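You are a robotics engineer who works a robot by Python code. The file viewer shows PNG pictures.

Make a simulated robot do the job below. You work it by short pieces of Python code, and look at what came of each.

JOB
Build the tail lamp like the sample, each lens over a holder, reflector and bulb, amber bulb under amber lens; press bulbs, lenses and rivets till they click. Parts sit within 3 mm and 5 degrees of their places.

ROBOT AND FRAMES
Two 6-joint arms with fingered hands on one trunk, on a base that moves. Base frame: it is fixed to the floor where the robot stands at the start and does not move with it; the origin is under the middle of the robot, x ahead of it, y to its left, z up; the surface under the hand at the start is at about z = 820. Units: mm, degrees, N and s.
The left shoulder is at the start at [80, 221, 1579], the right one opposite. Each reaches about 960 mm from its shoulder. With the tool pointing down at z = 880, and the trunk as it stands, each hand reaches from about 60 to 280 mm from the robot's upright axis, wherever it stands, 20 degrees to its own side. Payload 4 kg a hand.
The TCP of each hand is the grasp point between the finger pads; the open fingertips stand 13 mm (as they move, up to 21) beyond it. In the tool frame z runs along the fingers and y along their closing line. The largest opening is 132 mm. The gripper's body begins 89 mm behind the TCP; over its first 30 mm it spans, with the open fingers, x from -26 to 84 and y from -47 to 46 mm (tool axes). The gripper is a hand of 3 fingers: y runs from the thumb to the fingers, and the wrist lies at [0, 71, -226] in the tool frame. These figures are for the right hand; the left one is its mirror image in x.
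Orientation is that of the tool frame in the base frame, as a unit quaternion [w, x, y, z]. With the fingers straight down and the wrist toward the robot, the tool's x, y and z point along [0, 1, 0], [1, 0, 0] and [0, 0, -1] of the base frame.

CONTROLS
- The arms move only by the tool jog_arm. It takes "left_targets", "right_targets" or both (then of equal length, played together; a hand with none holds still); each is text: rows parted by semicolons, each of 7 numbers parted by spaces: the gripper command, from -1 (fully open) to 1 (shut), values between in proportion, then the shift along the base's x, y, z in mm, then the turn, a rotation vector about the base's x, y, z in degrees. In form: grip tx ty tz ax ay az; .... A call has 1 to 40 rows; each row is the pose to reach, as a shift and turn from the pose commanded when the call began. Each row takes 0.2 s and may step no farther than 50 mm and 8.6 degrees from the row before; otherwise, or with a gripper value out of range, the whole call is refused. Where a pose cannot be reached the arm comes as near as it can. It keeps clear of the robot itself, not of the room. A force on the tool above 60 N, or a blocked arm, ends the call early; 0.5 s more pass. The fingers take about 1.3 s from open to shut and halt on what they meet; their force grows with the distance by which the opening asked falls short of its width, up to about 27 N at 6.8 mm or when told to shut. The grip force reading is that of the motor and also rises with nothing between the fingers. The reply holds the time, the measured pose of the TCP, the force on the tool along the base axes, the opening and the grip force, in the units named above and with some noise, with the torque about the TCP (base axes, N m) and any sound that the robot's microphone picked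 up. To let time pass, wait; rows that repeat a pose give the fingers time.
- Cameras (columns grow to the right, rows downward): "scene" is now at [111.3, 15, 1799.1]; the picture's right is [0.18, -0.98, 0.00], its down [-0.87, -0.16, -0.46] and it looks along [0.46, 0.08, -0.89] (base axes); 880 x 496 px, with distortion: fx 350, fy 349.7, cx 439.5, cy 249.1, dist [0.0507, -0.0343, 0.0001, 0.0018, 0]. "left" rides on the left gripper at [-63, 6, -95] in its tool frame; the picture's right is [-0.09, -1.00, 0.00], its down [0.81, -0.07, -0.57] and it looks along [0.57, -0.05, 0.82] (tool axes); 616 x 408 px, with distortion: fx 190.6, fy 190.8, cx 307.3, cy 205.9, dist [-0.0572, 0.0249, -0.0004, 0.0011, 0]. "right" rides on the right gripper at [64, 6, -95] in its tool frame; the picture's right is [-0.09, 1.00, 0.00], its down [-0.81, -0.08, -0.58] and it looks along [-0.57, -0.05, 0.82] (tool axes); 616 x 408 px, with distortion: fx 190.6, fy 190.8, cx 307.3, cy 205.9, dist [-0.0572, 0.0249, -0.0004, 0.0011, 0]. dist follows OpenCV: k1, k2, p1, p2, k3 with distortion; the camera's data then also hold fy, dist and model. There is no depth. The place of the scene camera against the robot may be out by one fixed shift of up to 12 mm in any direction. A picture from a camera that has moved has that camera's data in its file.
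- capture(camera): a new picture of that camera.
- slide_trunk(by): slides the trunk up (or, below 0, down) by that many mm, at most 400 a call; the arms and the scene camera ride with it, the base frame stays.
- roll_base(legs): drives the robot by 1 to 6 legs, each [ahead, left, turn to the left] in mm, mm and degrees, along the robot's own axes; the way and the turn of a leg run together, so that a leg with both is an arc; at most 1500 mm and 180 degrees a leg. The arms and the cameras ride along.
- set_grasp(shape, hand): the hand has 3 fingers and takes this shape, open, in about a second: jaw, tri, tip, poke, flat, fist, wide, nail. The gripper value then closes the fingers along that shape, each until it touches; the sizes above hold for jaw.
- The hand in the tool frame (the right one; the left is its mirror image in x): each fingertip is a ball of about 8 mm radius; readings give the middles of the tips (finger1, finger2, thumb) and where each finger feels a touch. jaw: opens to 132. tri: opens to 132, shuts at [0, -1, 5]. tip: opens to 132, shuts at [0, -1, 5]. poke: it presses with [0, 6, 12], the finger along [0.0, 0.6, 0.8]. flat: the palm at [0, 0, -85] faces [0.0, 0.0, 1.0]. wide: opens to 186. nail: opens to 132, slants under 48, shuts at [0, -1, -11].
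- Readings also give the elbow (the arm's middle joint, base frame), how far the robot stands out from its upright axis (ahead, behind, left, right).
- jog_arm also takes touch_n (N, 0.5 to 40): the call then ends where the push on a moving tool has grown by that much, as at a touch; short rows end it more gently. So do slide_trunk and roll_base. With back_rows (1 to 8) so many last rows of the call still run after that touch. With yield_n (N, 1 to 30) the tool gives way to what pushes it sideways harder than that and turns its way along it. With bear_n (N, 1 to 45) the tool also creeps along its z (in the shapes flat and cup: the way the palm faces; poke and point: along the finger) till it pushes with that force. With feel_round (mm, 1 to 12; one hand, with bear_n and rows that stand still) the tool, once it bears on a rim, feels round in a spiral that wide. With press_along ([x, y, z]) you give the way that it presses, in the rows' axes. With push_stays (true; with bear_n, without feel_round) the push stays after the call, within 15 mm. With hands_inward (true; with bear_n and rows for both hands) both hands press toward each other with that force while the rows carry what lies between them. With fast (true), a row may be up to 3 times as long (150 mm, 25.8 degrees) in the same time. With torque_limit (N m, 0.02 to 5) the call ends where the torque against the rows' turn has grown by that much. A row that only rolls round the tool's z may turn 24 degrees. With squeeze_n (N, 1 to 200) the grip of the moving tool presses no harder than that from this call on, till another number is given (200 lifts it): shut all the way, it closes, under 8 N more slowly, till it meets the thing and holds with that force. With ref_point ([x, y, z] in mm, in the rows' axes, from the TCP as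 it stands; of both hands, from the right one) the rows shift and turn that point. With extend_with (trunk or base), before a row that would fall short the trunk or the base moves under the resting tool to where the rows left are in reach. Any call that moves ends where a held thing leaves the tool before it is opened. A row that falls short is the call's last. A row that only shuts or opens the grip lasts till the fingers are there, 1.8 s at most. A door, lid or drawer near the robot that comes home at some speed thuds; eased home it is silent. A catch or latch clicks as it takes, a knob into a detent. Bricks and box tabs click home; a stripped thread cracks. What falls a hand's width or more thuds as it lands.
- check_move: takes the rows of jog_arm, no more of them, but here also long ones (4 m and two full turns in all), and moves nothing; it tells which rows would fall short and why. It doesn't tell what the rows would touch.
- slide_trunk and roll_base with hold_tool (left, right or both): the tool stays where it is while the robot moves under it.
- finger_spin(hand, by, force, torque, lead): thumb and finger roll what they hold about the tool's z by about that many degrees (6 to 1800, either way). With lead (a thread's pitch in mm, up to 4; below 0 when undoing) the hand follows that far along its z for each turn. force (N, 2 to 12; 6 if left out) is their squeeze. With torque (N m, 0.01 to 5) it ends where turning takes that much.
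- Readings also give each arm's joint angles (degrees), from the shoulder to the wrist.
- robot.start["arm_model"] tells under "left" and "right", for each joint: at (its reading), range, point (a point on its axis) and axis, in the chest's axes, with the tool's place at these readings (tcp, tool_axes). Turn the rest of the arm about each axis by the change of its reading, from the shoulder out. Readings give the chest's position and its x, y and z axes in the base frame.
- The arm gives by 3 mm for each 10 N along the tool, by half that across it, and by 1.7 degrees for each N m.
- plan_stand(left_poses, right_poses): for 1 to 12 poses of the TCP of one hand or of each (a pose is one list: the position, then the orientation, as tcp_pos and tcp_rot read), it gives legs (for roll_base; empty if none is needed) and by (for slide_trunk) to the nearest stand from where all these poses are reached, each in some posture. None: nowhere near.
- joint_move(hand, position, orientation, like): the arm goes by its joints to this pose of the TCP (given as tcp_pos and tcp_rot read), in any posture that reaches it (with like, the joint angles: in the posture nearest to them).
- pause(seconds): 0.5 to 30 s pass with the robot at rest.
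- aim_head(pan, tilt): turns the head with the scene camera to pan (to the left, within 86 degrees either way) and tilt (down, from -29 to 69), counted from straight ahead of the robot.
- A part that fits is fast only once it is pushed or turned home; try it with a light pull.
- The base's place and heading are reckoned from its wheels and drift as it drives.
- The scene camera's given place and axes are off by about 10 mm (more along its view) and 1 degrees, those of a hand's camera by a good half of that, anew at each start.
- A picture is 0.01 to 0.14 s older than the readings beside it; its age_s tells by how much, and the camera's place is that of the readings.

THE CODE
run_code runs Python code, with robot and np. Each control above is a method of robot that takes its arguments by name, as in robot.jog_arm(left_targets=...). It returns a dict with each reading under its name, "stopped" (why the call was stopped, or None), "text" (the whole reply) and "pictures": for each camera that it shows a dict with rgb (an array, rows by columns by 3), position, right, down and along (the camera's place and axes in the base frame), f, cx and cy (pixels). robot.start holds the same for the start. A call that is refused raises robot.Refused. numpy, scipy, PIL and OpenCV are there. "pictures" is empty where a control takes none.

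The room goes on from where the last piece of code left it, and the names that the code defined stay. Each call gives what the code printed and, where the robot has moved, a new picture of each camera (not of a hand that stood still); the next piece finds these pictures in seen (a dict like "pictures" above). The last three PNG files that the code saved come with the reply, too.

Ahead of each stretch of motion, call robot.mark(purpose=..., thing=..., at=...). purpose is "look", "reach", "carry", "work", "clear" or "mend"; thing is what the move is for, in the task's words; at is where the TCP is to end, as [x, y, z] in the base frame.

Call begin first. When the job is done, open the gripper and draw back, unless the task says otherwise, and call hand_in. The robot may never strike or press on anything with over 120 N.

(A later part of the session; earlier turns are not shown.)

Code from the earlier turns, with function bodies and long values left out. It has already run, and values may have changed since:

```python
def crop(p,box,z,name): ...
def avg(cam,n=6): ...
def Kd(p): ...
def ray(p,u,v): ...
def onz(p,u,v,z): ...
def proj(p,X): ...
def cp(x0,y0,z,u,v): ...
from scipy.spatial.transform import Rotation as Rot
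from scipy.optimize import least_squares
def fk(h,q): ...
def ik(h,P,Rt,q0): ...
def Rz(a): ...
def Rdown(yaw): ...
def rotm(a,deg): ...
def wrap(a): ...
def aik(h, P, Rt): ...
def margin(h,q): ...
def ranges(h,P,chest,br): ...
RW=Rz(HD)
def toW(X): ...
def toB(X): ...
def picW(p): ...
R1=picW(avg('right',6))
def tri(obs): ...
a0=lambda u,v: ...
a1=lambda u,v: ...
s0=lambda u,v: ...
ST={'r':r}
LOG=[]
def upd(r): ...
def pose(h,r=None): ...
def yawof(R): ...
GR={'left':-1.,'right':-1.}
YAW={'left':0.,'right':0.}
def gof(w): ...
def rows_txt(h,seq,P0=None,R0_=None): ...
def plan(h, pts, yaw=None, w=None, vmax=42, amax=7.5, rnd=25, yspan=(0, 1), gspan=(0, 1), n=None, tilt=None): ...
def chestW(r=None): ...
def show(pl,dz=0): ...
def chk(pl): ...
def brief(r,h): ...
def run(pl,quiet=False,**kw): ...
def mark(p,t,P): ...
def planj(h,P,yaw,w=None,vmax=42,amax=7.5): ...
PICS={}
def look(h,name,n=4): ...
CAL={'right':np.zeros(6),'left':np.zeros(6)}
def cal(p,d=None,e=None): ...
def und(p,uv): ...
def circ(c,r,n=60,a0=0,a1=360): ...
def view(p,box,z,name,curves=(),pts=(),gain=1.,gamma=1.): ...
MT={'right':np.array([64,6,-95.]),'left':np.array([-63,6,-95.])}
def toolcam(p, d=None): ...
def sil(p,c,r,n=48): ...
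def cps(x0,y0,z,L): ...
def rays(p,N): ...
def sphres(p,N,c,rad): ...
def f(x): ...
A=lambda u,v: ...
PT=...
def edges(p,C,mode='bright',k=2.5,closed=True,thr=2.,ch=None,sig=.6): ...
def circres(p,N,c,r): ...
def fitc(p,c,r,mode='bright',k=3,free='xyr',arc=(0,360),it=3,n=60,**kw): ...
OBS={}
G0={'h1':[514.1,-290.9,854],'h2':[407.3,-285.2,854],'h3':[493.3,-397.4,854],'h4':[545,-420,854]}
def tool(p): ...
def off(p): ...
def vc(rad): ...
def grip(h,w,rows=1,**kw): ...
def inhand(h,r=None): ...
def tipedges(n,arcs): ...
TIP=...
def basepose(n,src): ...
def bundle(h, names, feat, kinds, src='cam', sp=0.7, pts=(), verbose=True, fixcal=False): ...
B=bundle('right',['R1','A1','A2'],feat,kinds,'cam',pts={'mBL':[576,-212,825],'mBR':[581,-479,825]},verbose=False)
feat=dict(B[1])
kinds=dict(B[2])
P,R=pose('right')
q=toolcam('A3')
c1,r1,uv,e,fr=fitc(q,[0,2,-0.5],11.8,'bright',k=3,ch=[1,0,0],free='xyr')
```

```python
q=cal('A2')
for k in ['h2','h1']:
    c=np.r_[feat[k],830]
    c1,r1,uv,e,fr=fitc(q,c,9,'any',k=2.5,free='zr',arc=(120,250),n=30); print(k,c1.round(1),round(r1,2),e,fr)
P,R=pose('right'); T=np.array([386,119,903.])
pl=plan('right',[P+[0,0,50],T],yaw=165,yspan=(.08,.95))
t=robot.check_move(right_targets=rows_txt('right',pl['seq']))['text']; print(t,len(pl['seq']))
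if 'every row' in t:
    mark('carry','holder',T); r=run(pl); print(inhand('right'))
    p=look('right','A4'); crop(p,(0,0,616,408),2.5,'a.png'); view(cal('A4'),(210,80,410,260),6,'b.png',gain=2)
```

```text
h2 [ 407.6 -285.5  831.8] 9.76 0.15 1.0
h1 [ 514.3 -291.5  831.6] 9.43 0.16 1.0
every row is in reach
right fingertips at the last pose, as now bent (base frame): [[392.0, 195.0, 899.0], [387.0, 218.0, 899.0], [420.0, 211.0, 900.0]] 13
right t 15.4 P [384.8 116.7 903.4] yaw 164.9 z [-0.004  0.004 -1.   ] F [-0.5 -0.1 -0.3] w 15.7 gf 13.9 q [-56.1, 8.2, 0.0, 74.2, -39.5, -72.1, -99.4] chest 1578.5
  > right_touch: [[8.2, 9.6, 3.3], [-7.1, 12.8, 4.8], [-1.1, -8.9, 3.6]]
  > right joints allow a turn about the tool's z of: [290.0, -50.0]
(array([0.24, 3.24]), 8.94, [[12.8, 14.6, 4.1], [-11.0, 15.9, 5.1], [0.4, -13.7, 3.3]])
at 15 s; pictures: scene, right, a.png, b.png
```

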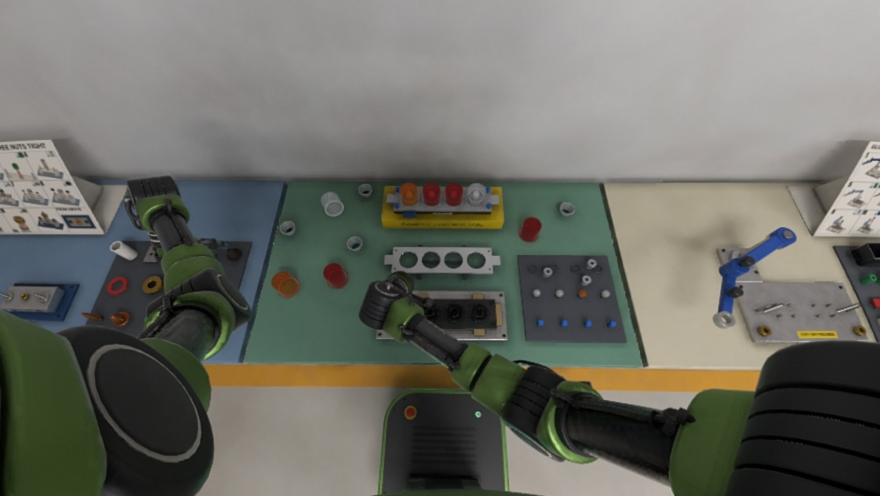

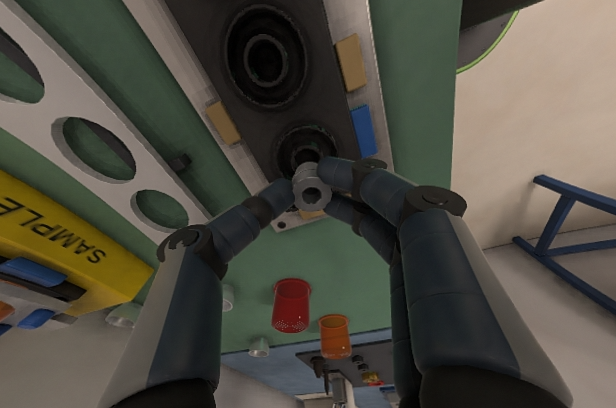

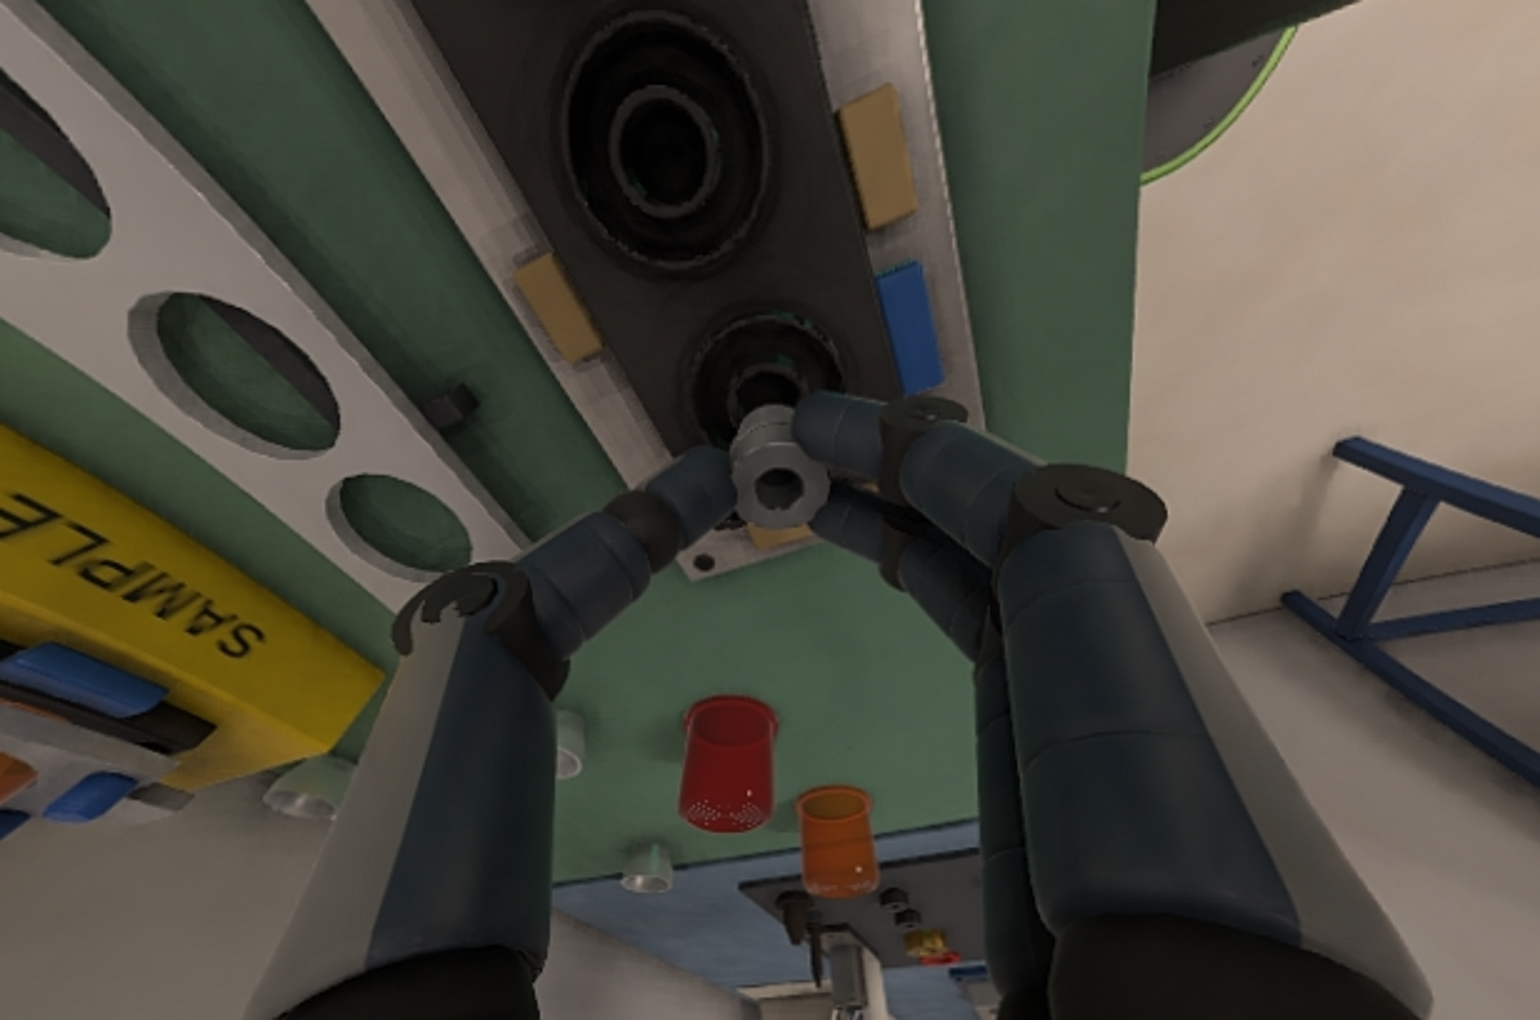

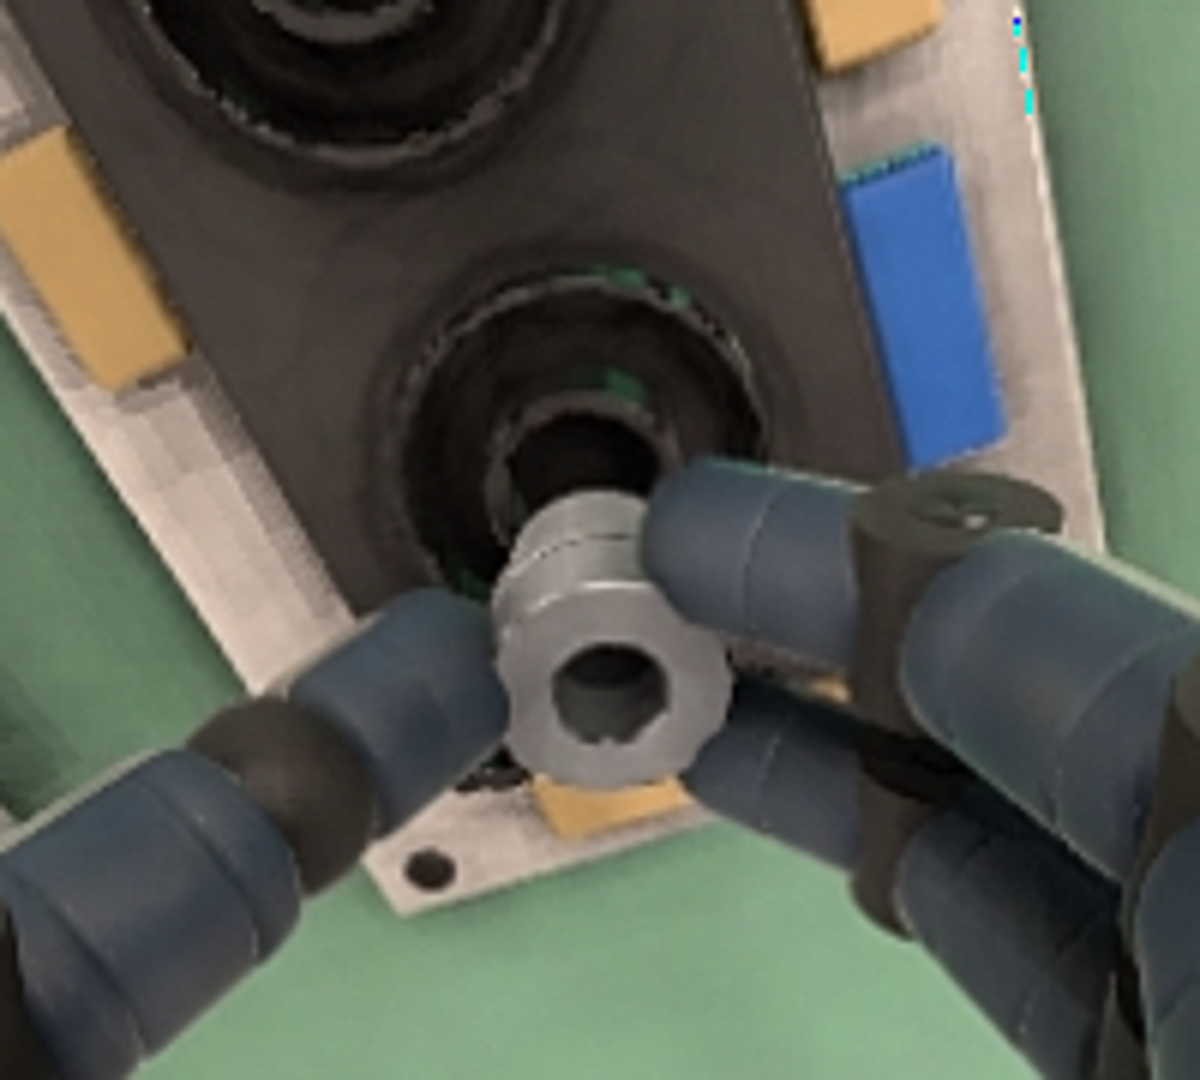

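```python
qa,q4=cal('A1'),cal('A4')
X,e=tri([(q4,A(665,152)),(qa,(628,212))]); print(X,e)
for z in (850,855,860):
    print(z,onz(q4,*A(665,152),z).round(1),onz(q4,*cp(210,80,6,582,480),z).round(1),onz(qa,*cp(440,100,7,425,581),z).round(1),onz(qa,*cp(440,100,7,838,670),z).round(1))
for nm,q,L in [('A4',q4,{'s2':A(665,152),'s1':cp(210,80,6,582,480)}),('A1',qa,{'s4':cp(440,100,7,425,581),'s3':cp(440,100,7,838,670)})]:
    cs=[]
    for k,uv0 in L.items():
        c1,r1,uv,e,fr=fitc(q,onz(q,*uv0,856),11.3,'ridge',k=2.5,thr=4); OBS[nm,k,'si']=uv; print(nm,k,c1.round(1),round(r1,2),e,fr)
        c2,r2,uv,e,fr=fitc(q,c1-[0,0,4],22.5,'ridge',k=3,free='zr',thr=4); OBS[nm,k,'so']=uv; print('   ',c2.round(1),round(r2,2),e,fr)
        cs+=[circ(c1,r1),circ(c2,r2)]
    view(q,(200,0,380,200) if nm=='A4' else (450,130,616,240),6,nm+'.png',cs,gain=2.5)
```

```text
[386.33629507  48.82436924 862.02467307] [0.2, 0.2]
850 [388.4  47.6 850. ] [387.7 117.9 850. ] [388.8 -77.2 850. ] [386.7  -6.  850. ]
855 [387.6  48.1 855. ] [386.9 116.1 855. ] [387.6 -83.4 855. ] [385.7 -14.4 855. ]
860 [386.9  48.6 860. ] [386.2 114.2 860. ] [386.5 -89.7 860. ] [384.6 -22.7 860. ]
A4 s2 [388.3  48.4 856. ] 11.8 0.24 0.82
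Traceback (most recent call last):
  File "code23", line 10, in <module>
    c2,r2,uv,e,fr=fitc(q,c1-[0,0,4],22.5,'ridge',k=3,free='zr',thr=4); OBS[nm,k,'so']=uv; print('   ',c2.round(1),round(r2,2),e,fr)
                  ~~~~^^^^^^^^^^^^^^^^^^^^^^^^^^^^^^^^^^^^^^^^^^^^^^^
  File "code17", line 27, in fitc
    uv=edges(p,circ(c,r,n,*arc),mode,k if i==0 else min(k,1.5),closed=arc==(0,360),**kw); N=und(p,uv)
                                                                                            ~~~^^^^^^
  File "code12", line 16, in und
    K,d=Kd(p); xy=cv2.undistortPointsIter(np.array(uv,float).reshape(-1,1,2),K,d,None,None,(3,100,1e-10))[:,0]
                  ~~~~~~~~~~~~~~~~~~~~~~~^^^^^^^^^^^^^^^^^^^^^^^^^^^^^^^^^^^^^^^^^^^^^^^^^^^^^^^^^^^^^^^^
cv2.error: OpenCV(4.12.0) /io/opencv/modules/calib3d/src/undistort.dispatch.cpp:347: error: (-215:Assertion failed) CV_IS_MAT(_src) && CV_IS_MAT(_dst) && (_src->rows == 1 || _src->cols == 1) && (_dst->rows == 1 || _dst->cols == 1) && _src->cols + _src->rows - 1 == _dst->rows + _dst->cols - 1 && (CV_MAT_TYPE(_src->type) == CV_32FC2 || CV_MAT_TYPE(_src->type) == CV_64FC2) && (CV_MAT_TYPE(_dst->type) == CV_32FC2 || CV_MAT_TYPE(_dst->type) == CV_64FC2) in function 'cvUndistortPointsInternal'
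at 15 s; pictures: none, as the robot has not moved
```

```python
for nm,q,L in [('A4',q4,{'s2':A(665,152),'s1':cp(210,80,6,582,480)}),('A1',qa,{'s4':cp(440,100,7,425,581),'s3':cp(440,100,7,838,670)})]:
    cs=[]
    for k,uv0 in L.items():
        arc=(170,350) if k=='s1' else (0,360)
        c1,r1,uv,e,fr=fitc(q,onz(q,*uv0,858),11.3,'ridge',k=2.5,thr=4,arc=arc,sig=1.0); OBS[nm,k,'si']=uv; print(nm,k,c1.round(1),round(r1,2),e,fr)
        cs+=[circ(c1,r1),circ(c1-[0,0,3],23.5)]
    view(q,(200,0,380,200) if nm=='A4' else (450,130,616,240),6,nm+'.png',cs,gain=2.5)
```

```text
A4 s2 [387.9  48.7 858. ] 11.63 0.17 0.9
A4 s1 [386.3 116.4 858. ] 11.85 0.22 0.82
A1 s4 [386.3 -88.8 858. ] 11.59 0.09 1.0
A1 s3 [385.2 -20.9 858. ] 11.61 0.08 1.0
at 15 s; pictures: A4.png, A1.png
```

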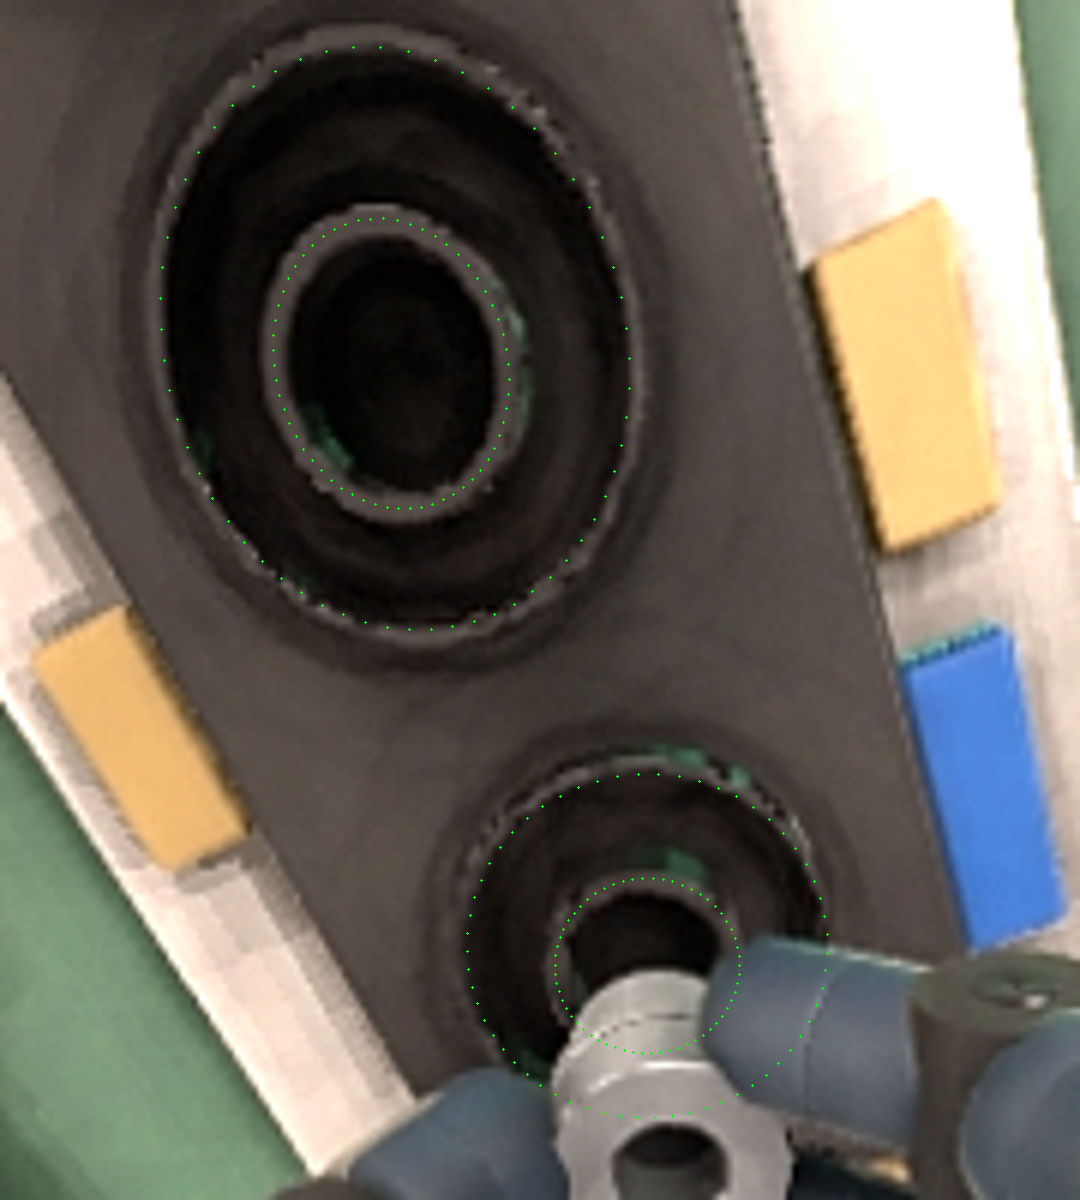

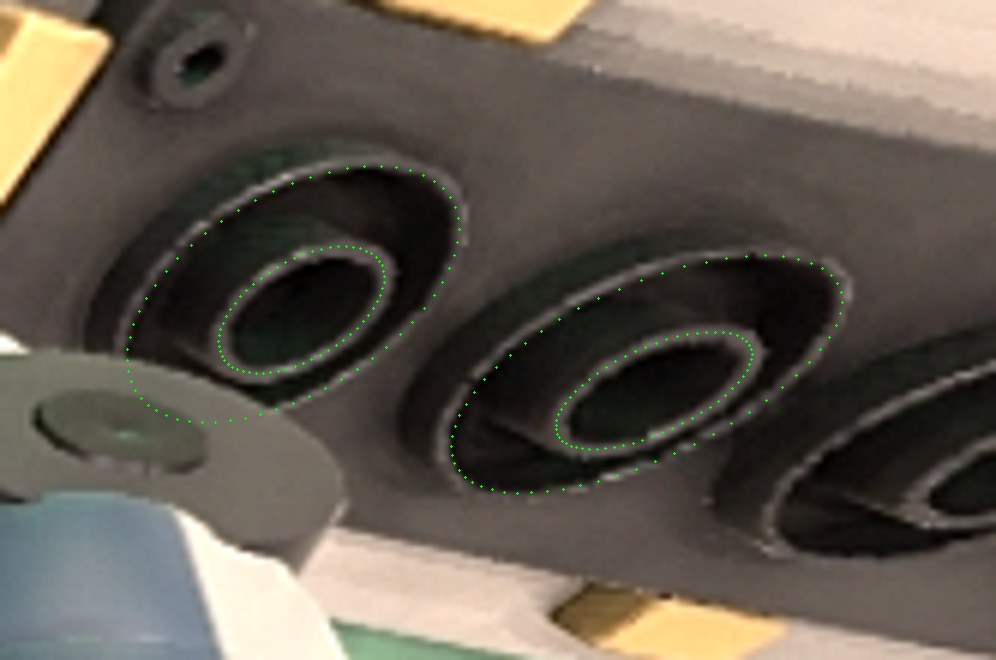

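```python
def bundle(h,names,feat,kinds,sp=.4,pts={},verbose=True,fixcal=False,sr=.05):
    ob=[(n,k,kd,und(PICS[n],uv[::max(1,len(uv)//20)])) for (n,k,kd),uv in OBS.items() if n in names and k in feat and kd in kinds and len(uv)>5]
    tp=[(n,i,und(PICS[n],uv[::2])) for n,i,uv in TIP if PICS[n]['h']==h and len(uv)>2]
    fk_=list(feat); kk=list(kinds); pk=list(pts)
    x0=np.r_[CAL[h],8.,np.ravel([feat[k][:2] for k in fk_]),np.ravel([kinds[k] for k in kk]),np.zeros(3*len(names)),np.ravel([pts[k] for k in pk]) if pk else []]
    def un(x):
        i=7; F=dict(zip(fk_,x[i:i+2*len(fk_)].reshape(-1,2))); i+=2*len(fk_)
        K=dict(zip(kk,x[i:i+2*len(kk)].reshape(-1,2))); i+=2*len(kk)
        E=dict(zip(names,x[i:i+3*len(names)].reshape(-1,3))); i+=3*len(names)
        return F,K,E,dict(zip(pk,x[i:].reshape(-1,3)))
    def f(x,split=False):
        F,K,E,Q=un(x); cams={}
        for n in names:
            q=cal(n,x[:6] if PICS[n]['h']==h else None); q['position']=q['position']+E[n]; cams[n]=q
        a=np.concatenate([circres(cams[n],N,[*F[k],K[kd][0]],K[kd][1]) for n,k,kd,N in ob])/.5
        b=np.concatenate([sphres(toolcam(n,x[:6]),N,PICS[n]['tips'][i],x[6]) for n,i,N in tp])/2.5 if tp else np.zeros(0)
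        c=np.concatenate([(proj(cams[n],Q[k])[0]-uv)/.5 for k in pk for n,uv in PT[k].items() if n in names]) if pk else np.zeros(0)
        d=np.r_[np.ravel(list(E.values()))/sp,x[3:6]/.7,x[6]-8,(x[:6]-CAL[h])*(1e3 if fixcal else 0),(x[7:]-x0[7:])*1e-3]
        if all(k in F for k in('s1','s2','s3','s4')): d=np.r_[d,(F['s1']-2*F['s2']+F['s3'])/.1,(F['s2']-2*F['s3']+F['s4'])/.1]
        return (a,b,c,d) if split else np.r_[a,b,c,d]
    o=least_squares(f,x0,loss='soft_l1',f_scale=1.5,max_nfev=15); F,K,E,Q=un(o.x)
    if verbose:
        print('cost %.1f'%o.cost,'cal',o.x[:7].round(2),'rms',[round(float(np.sqrt(np.mean(v**2))),2) for v in f(o.x,True) if len(v)])
        print({k:v.round(1).tolist() for k,v in F.items()}); print({k:v.round(2).tolist() for k,v in K.items()}); print({k:v.round(1).tolist() for k,v in E.items()}); 
        if pk: print({k:v.round(1).tolist() for k,v in Q.items()})
    return o.x[:6],F,K,E
for nm,q,L in [('A4',q4,{'s2':[387.9,48.7],'s1':[386.3,116.4]}),('A1',qa,{'s4':[386.3,-88.8],'s3':[385.2,-20.9]})]:
    for k,c in L.items():
        arc=(170,350) if k=='s1' else (0,360)
        c1,r1,uv,e,fr=fitc(q,[*c,854.5],24.2,'ridge',k=1.8,thr=3,arc=arc,sig=.8); OBS[nm,k,'so']=uv; print(nm,k,c1.round(1),round(r1,2),e,fr)
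        feat[k]=c
kinds.update(si=[858,11.6],so=[854.5,24.2])
PTS={'mBL':[576,-212,825],'mBR':[581,-479,825]}
B=bundle('right',['R1','A1','A2','A4'],feat,kinds,pts=PTS)
CAL['right']=B[0].copy(); feat=dict(B[1]); kinds=dict(B[2])
```

```text
A4 s2 [387.9  48.7 854.5] 24.39 0.22 1.0
A4 s1 [386.9 117.1 854.5] 25.51 0.34 0.68
A1 s4 [386.4 -88.9 854.5] 24.75 0.13 0.75
A1 s3 [385.2 -21.4 854.5] 24.63 0.14 0.85
cost 95.3 cal [ 1.46  5.18  4.25  0.02 -0.45  0.39  7.84] rms [0.44, 0.35, 2.63, 0.45]
{'h1': [514.5, -291.3], 'h2': [407.9, -284.7], 'h3': [492.1, -397.6], 'h4': [544.1, -421.0], 'g1': [533.8, -253.0], 'g2': [534.1, -316.8], 'g3': [534.9, -380.4], 's2': [386.2, 48.2], 's1': [385.4, 116.1], 's4': [387.7, -87.7], 's3': [387.0, -19.7]}
{'ho': [855.74, 11.87], 'hi': [855.89, 5.45], 'g': [835.34, 12.46], 'si': [857.56, 11.72], 'so': [853.94, 24.72]}
{'R1': [-0.1, -0.5, 0.3], 'A1': [0.4, 0.5, -0.6], 'A2': [-0.1, 0.3, -0.0], 'A4': [-0.9, -0.4, 0.3]}
{'mBL': [577.1, -213.5, 826.3], 'mBR': [580.8, -480.0, 826.4]}
at 15 s; pictures: none, as the robot has not moved
```

```python
q=cal('A2')
c0,_,_,_,_=fitc(q,np.r_[feat['h2'],kinds['ho'][0]],11.9,'bright',ch=[1,0,0]); print(c0)
c1,r1,uv,e,fr=fitc(q,np.r_[c0[:2],831],9.6,'any',k=2.5,free='zr',arc=(125,250),n=30); print(c1.round(2),round(r1,2),e,fr)
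HL=c0[2]-c1[2]; HR=r1
def holder_in_hand(n,zt,show=True):
    q=toolcam(n)
    a,ra,uv,e,fr=fitc(q,[0,2.5,zt],5.45,'dark',k=3,free='xy'); 
    b,rb,uv2,e2,fr2=fitc(q,a,11.9,'bright',k=2,free='xy',ch=[1,0,0])
    c,rc,uv3,e3,fr3=fitc(q,b+[0,0,HL],HR,'bright',k=3,free='xy',arc=(-65,35),n=30,ch=[1,0,0])
    print('top',a.round(2),e,fr,b.round(2),e2,fr2,'end',c.round(2),e3,fr3)
    if show: view(q,(280,145,345,220),12,'a.png',[circ(a,ra),circ(b,rb),circ(c,rc)],[uv3],gain=1.5)
    return b,c
holder_in_hand('A3',-.8)
top,end=holder_in_hand('A4',-.8)
q=cal('A4'); P,R=tool('A4'); print(P,P+R@end,P+R@top)
for k in ['s1','s2']:
    arc=(170,350) if k=='s1' else (0,360)
    c1,r1,uv,e,fr=fitc(q,np.r_[feat[k],kinds['si'][0]],11.7,'ridge',k=2,thr=4,arc=arc,sig=1.0,free='xy'); print(k,c1.round(2),e,fr)
    c1,r1,uv,e,fr=fitc(q,np.r_[feat[k],kinds['si'][0]],10.4,'dark',k=2,thr=3,arc=arc,free='xyr'); print(k,c1.round(2),r1,e,fr)
```

```text
[ 408.02276245 -284.97097205  855.73676996]
[ 408.02 -284.97  831.17] 9.89 0.1 1.0
top [-0.46  3.18 -0.8 ] 0.2 0.85 [-0.52  2.95 -0.8 ] 0.21 0.78 end [-0.42  2.11 23.77] 0.07 1.0
top [-0.9   3.05 -0.8 ] 0.22 0.83 [-0.84  2.71 -0.8 ] 0.23 0.52 end [-0.08  2.11 23.77] 0.1 1.0
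[387.43770924 117.33962401 903.32790332] [385.33295591 118.05677226 879.56637458] [385.04829084 118.85683956 904.14223369]
s1 [385.94 116.52 857.56] 0.23 0.77
s1 [386.21 116.23 857.56] 9.986701853167345 0.26 0.97
s2 [387.18  48.74 857.56] 0.17 0.9
s2 [387.22  48.78 857.56] 10.509971421534672 0.21 0.98
at 15 s; pictures: a.png
```

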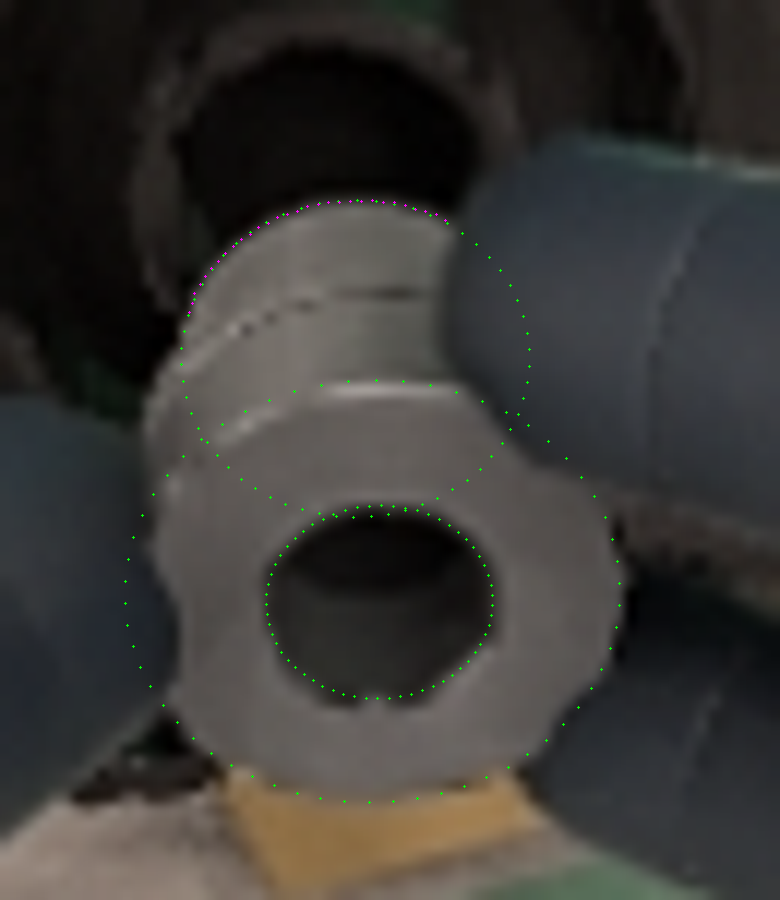

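```python
def rel(h,ds,g=None,**kw):
    # rows as plain shifts (W axes) from the commanded pose
    g=[GR[h]]*len(ds) if g is None else (g if isinstance(g,list) else [g]*len(ds))
    txt='; '.join('%.4f %.2f %.2f %.2f 0 0 0'%(gg,*(RW@np.array(d,float))) for gg,d in zip(g,ds))
    r=upd(robot.jog_arm(**{h+'_targets':txt},**kw)); GR[h]=g[-1]; LOG.append(r['text']); brief(r,h); return r
d=np.array([386.2,116.5,860.0])-(P+R@end); print(d)
mark('carry','holder',pose('right')[0]+d-[0,0,13])
r=rel('right',[d*[.6,.6,.35],d*[1,1,.75],d])
p=look('right','A5'); top,end=holder_in_hand('A5',-.8,False)
q=cal('A5'); P,R=tool('A5'); print(P,P+R@end,P+R@top)
c2,r1,uv,e,fr=fitc(q,np.r_[feat['s2'],kinds['si'][0]],11.7,'ridge',k=2,thr=4,sig=1.0,free='xy'); print('s2',c2.round(2),e,fr)
c1,r1,uv,e,fr=fitc(q,np.r_[feat['s1'],kinds['so'][0]],24.7,'ridge',k=2,thr=3,arc=(200,340),sig=.8,free='xy'); print('s1',c1.round(2),e,fr)
view(q,(250,100,370,220),8,'a.png',[circ([*c1[:2],857.6],10.4),circ(c1,r1)],gain=2)
```

```text
[  0.86704409  -1.55677226 -19.56637458]
right t 16.3 P [387.4 116.4 883.5] yaw 164.8 z [-0.004  0.007 -1.   ] F [-0.7 -0.2 -0.3] w 15.7 gf 13.9 q [-55.9, 9.2, 0.0, 69.5, -40.3, -69.1, -96.9] chest 1578.5
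  > right_touch: [[8.1, 9.9, 3.8], [-7.5, 13.5, 4.6], [-1.7, -8.0, 3.9]]
  > right joints allow a turn about the tool's z of: [290.0, -50.0]
top [-0.95  3.05 -0.8 ] 0.23 0.87 [-0.92  2.68 -0.8 ] 0.21 0.68 end [-0.07  2.11 23.77] 0.09 1.0
[387.00918838 116.76710948 882.60574321] [384.84705802 117.53205258 858.85057453] [384.67036313 118.36373665 883.42880294]
s2 [385.11  48.71 857.56] 0.22 0.75
s1 [384.26 116.27 853.94] 0.31 0.72
at 16 s; pictures: scene, right, a.png
```

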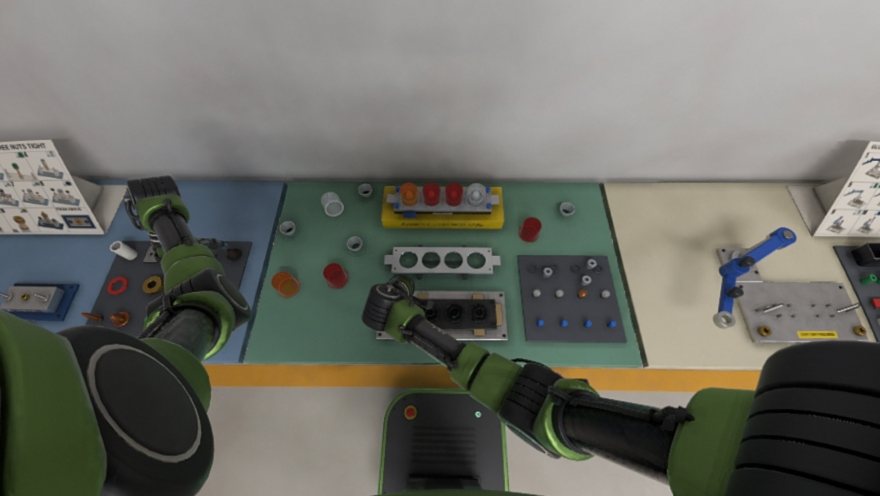

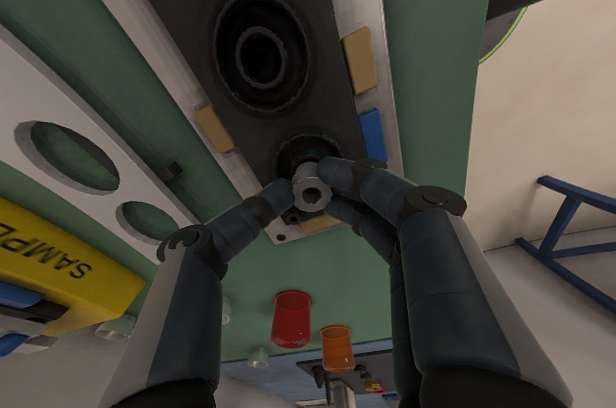

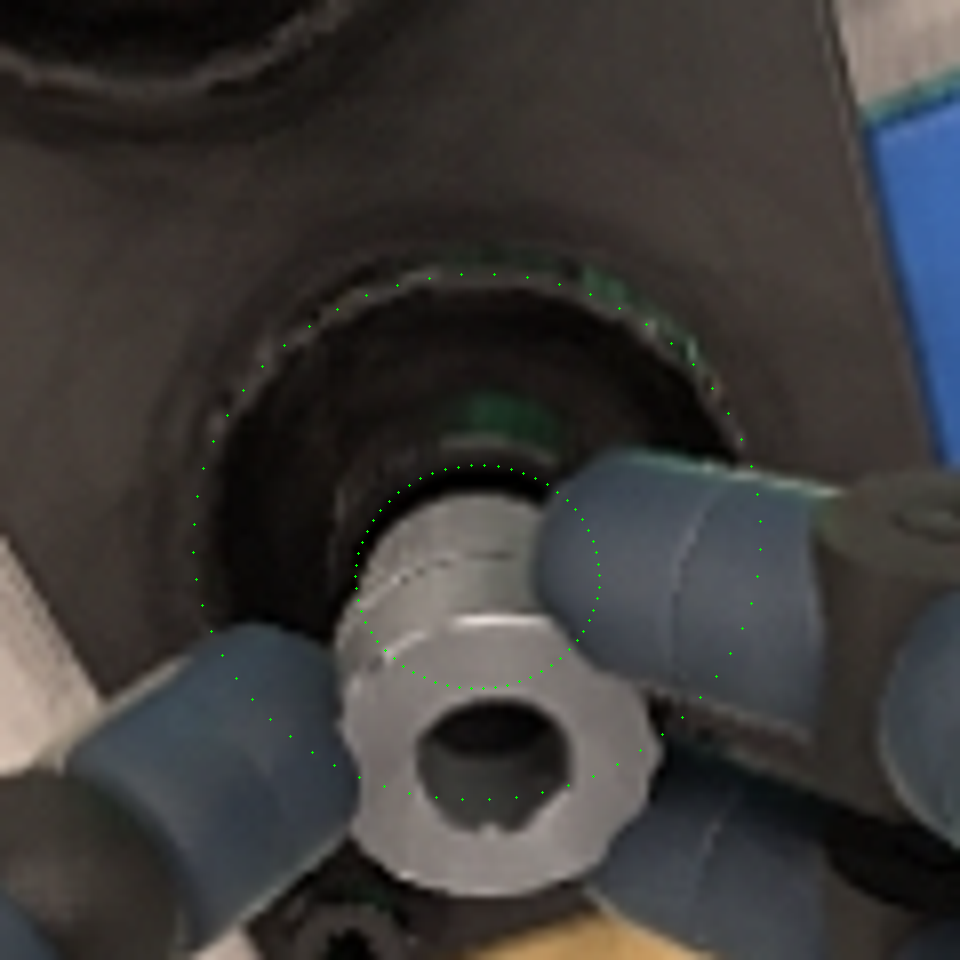

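```python
c=np.array([-.55,-1.2,0])
r=rel('right',[c+[0,0,-.3]]+[c+[0,0,-z] for z in (3,6,9,12,15,17)],touch_n=5)
p=look('right','A6'); q=cal('A6'); P,R=tool('A6'); print(P)
view(q,(250,100,370,220),8,'a.png',gain=2)
```

```text
right t 18.0 P [385.4 115.4 868.7] yaw 164.8 z [-0.002  0.004 -1.   ] F [-0.5 -1.6  4.6] w 16.1 gf 13.9 q [-56.0, 10.0, 0.0, 65.7, -41.1, -66.9, -94.8] chest 1578.7
  > right_touch: [[7.3, 10.2, 5.5], [-6.7, 12.3, 4.7], [-1.3, -9.3, 4.3]]
  > right joints allow a turn about the tool's z of: [290.0, -50.0]
[385.51715735 116.47365662 868.94419208]
at 18 s; pictures: scene, right, a.png
```

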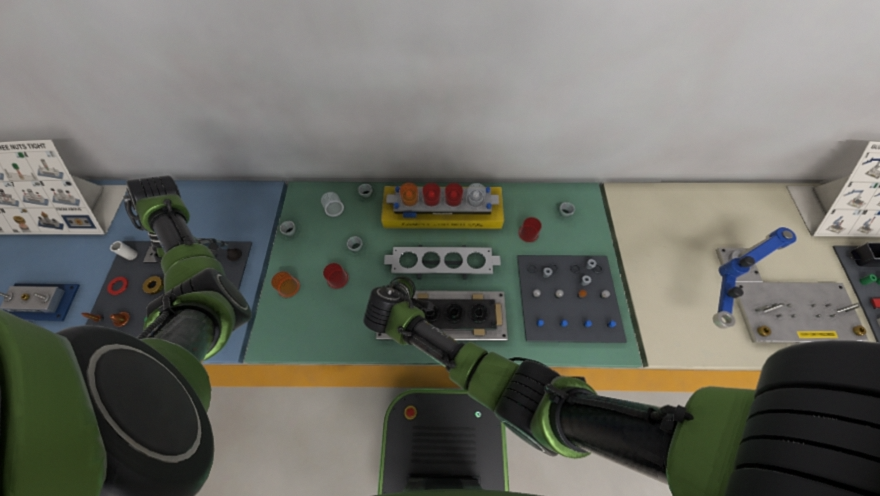

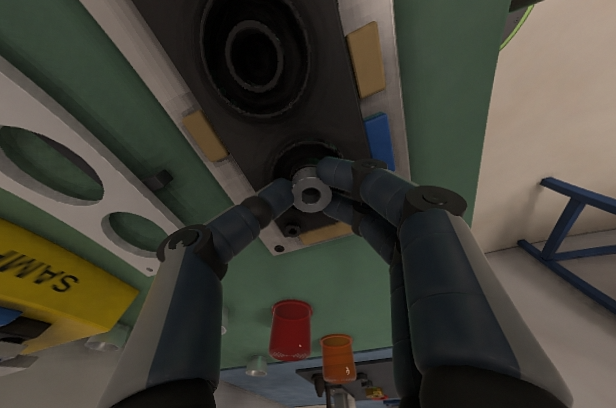

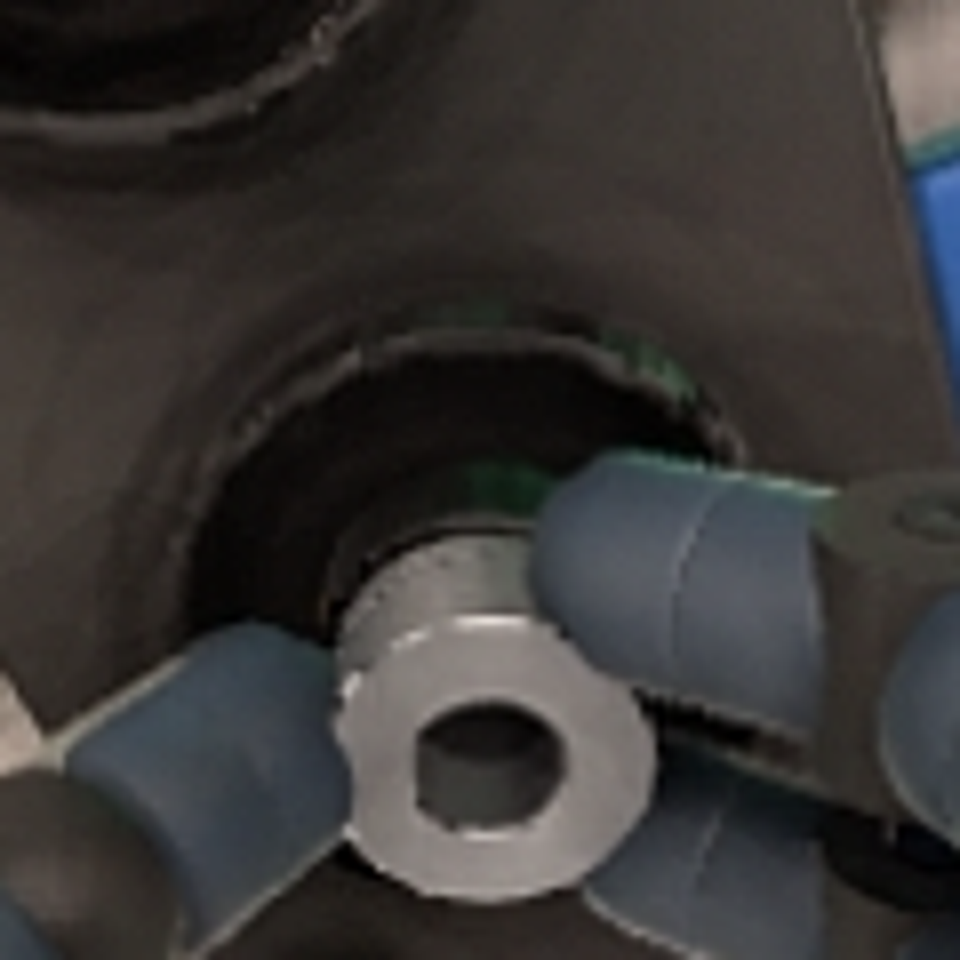

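```python
q=cal('A6')
c2,r1,uv,e,fr=fitc(q,np.r_[feat['s2'],kinds['si'][0]],11.7,'ridge',k=2,thr=4,sig=1.0,free='xyz'); print('s2',c2.round(2),e,fr); OBS['A6','s2','si']=uv
c3,r1,uv,e,fr=fitc(q,np.r_[feat['s2'],kinds['so'][0]],24.7,'ridge',k=2,thr=3,sig=.8,free='xyz'); print('s2',c3.round(2),e,fr); OBS['A6','s2','so']=uv
c1,r1,uv,e,fr=fitc(q,np.r_[feat['s1'],kinds['so'][0]],24.7,'ridge',k=2,thr=3,arc=(200,340),sig=.8,free='xy'); print('s1',c1.round(2),e,fr)
b,rb,uv2,e2,fr2=fitc(q,[*c1[:2],869.7],11.9,'bright',k=3,free='xy',ch=[1,0,0]); print(b)
view(q,(280,150,345,220),13,'a.png',[circ([*c1[:2],857.6],10.4),circ([*c1[:2],857.6],13),circ(b,rb)],gain=2.2)
q=cal('A2'); c0=np.array([408.02,-284.97,855.74])
view(q,(280,150,345,220),13,'b.png',[circ(c0,11.9),circ(c0-[0,0,10],11.9)[15:45],circ(c0-[0,0,14],11.9)[15:45]],gain=1.3)
c0=np.r_[feat['h1'],855.74]
view(q,(280,260,320,308),20,'c.png',[circ(c0,11.9),circ(c0-[0,0,10],11.9)[15:45],circ(c0-[0,0,14],11.9)[15:45],circ(c0-[0,0,24.6],9.9)[15:45]],gain=1.7)
```

```text
s2 [384.13  48.85 857.68] 0.21 0.55
s2 [384.11  48.7  853.57] 0.28 0.73
s1 [383.15 116.51 853.94] 0.32 0.7
[383.42287702 118.59836188 869.7       ]
at 18 s; pictures: a.png, b.png, c.png
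```

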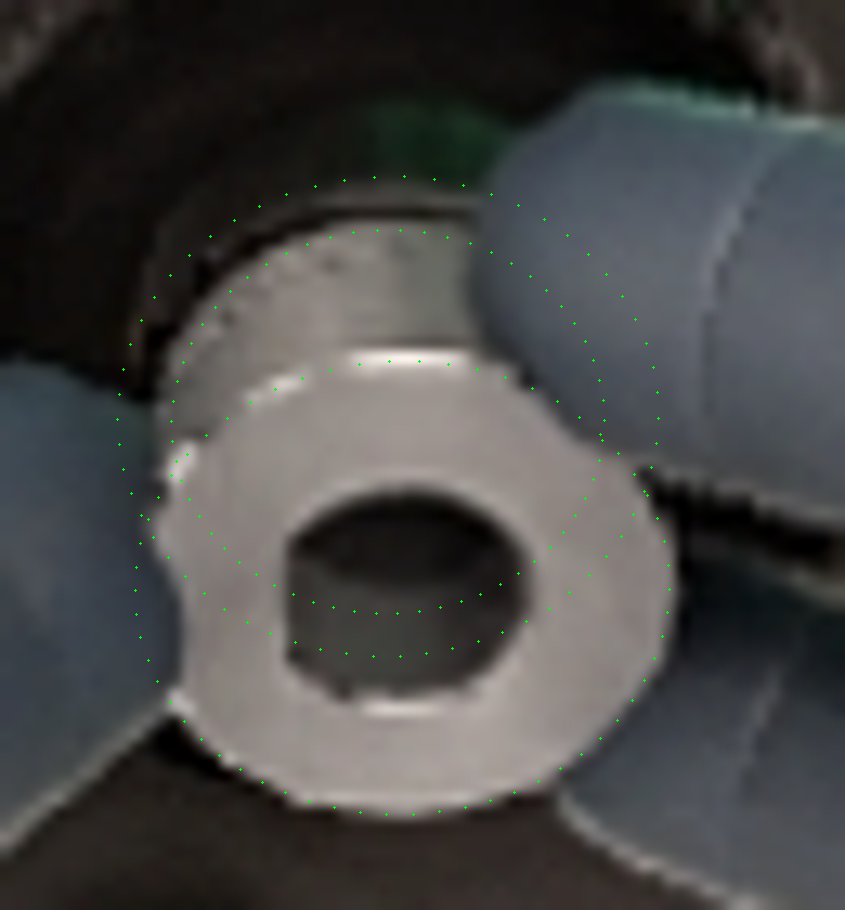

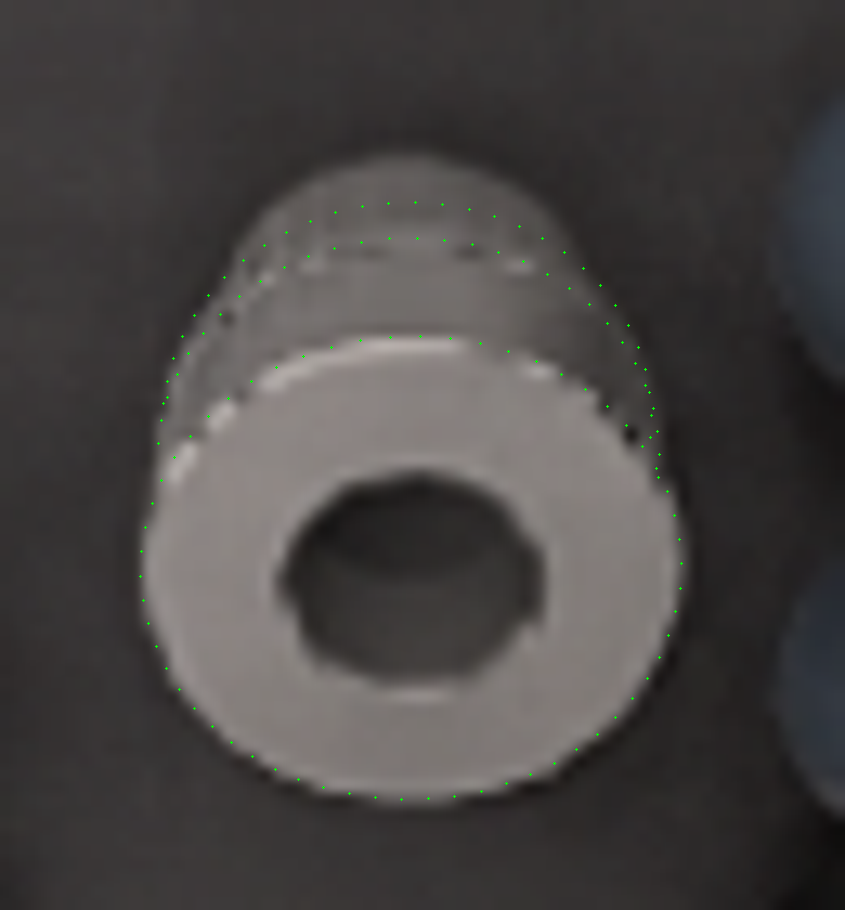

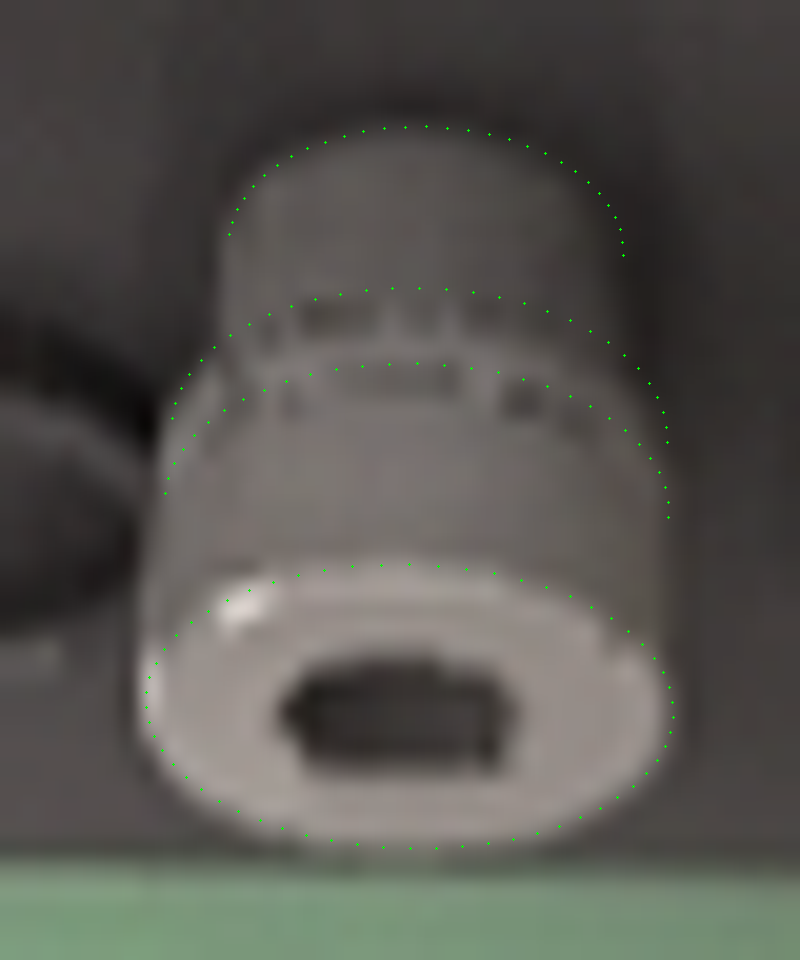

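```python
def cmd(h):
    Pm,R=pose(h); T=np.array(ST['r'][h+'_fingertips']); out=[]
    for d in ([0,0,0],[.33,.33,.33],[.67,.67,.67]):
        t=robot.check_move(**{h+'_targets':'%.3f %.2f %.2f %.2f 0 0 0'%(GR[h],*d)})
        F=np.array(t[h+' fingertips at the last pose, as now bent (base frame)'])-d
        out.append((toW(F)-T@R.T).mean(0))
    return np.mean(out,0)
print(cmd('right'),pose('right')[0],tool('A6')[0])
def go(pl,P0=None,check=True,pre=(),**kw):
    h=pl['h']; Rm=pose(h)[1]; P0=pl.get('P0') if P0 is None else P0
    txt=rows_txt(h,list(pre)+pl['seq'],P0,Rm)
    if check:
        t=robot.check_move(**{h+'_targets':txt})['text']
        if 'every row' not in t: print(t); raise RuntimeError('short')
    r=upd(robot.jog_arm(**{h+'_targets':txt},**kw)); GR[h]=pl['g']; YAW[h]=pl['yaw']; LOG.append(r['text']); brief(r,h); return r
_plan=plan
def plan2(h,pts,P0=None,**kw):
    # like plan, but from the commanded position
    P0=cmd(h) if P0 is None else P0
    Pm=pose(h)[0]; d=Pm-P0
    pl=_plan(h,[np.array(p,float)+d for p in pts],**kw); pl['seq']=[(g,P-d,R) for g,P,R in pl['seq']]; pl['P0']=P0; return pl
def release(h,w,thing,up=.8):
    P=pose(h)[0]; mark('clear',thing,P+[0,0,up]); return rel(h,[[0,0,up]],g=gof(w))
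def reach(h,thing,c,rad,yaw,w,zsafe,**kw):
    T=np.array(c,float)-Rdown(yaw)@[0,vc(rad),0]; P0=cmd(h)
    pl=plan2(h,[[P0[0],P0[1],max(zsafe,P0[2]+10)],[T[0],T[1],zsafe],T],P0=P0,yaw=yaw,w=w,yspan=(.08,.88),gspan=(.1,.7),**kw)
    mark('reach',thing,T); return go(pl)
release('right',36,'holder')
r=reach('right','holder',[*feat['h1'],855.5],11.9,135,40,905)
p=look('right','B1'); q=cal('B1'); P,R=tool('B1'); print(P,cmd('right'))
c1,r1,uv,e,fr=fitc(q,np.r_[feat['h1'],855.7],11.9,'bright',k=4,ch=[1,0,0],free='xyz'); print(c1,e,fr,R.T@(c1-P))
```

```text
[386.09823226 116.16947957 867.39890199] [385.38746583 115.44258823 868.7       ] [385.51715735 116.47365662 868.94419208]
right t 19.6 P [386.2 116.  868.2] yaw 164.8 z [-0.004  0.004 -1.   ] F [-0.1  0.  -0.2] w 36.1 gf 0.1 q [-55.9, 10.0, 0.0, 65.6, -41.1, -66.7, -94.8] chest 1578.5
  > right joints allow a turn about the tool's z of: [290.0, -50.0]
right t 22.9 P [ 515.5 -290.6  855.1] yaw 135.1 z [-0.004 -0.003 -1.   ] F [0.4 0.3 0.9] w 40.1 gf 0.0 q [3.2, 4.0, 0.0, 70.7, -34.8, -48.3, -120.9] chest 1578.9
  > right joints allow a turn about the tool's z of: [320.0, -30.0]
[ 517.69173553 -289.51902724  854.41296179] [ 515.56953636 -292.24157245  855.26167013]
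[ 516.29675424 -290.18493466  855.51978788] 0.17 0.97 [ 1.4573276   0.51978438 -1.10475787]
at 23 s; pictures: scene, right
```

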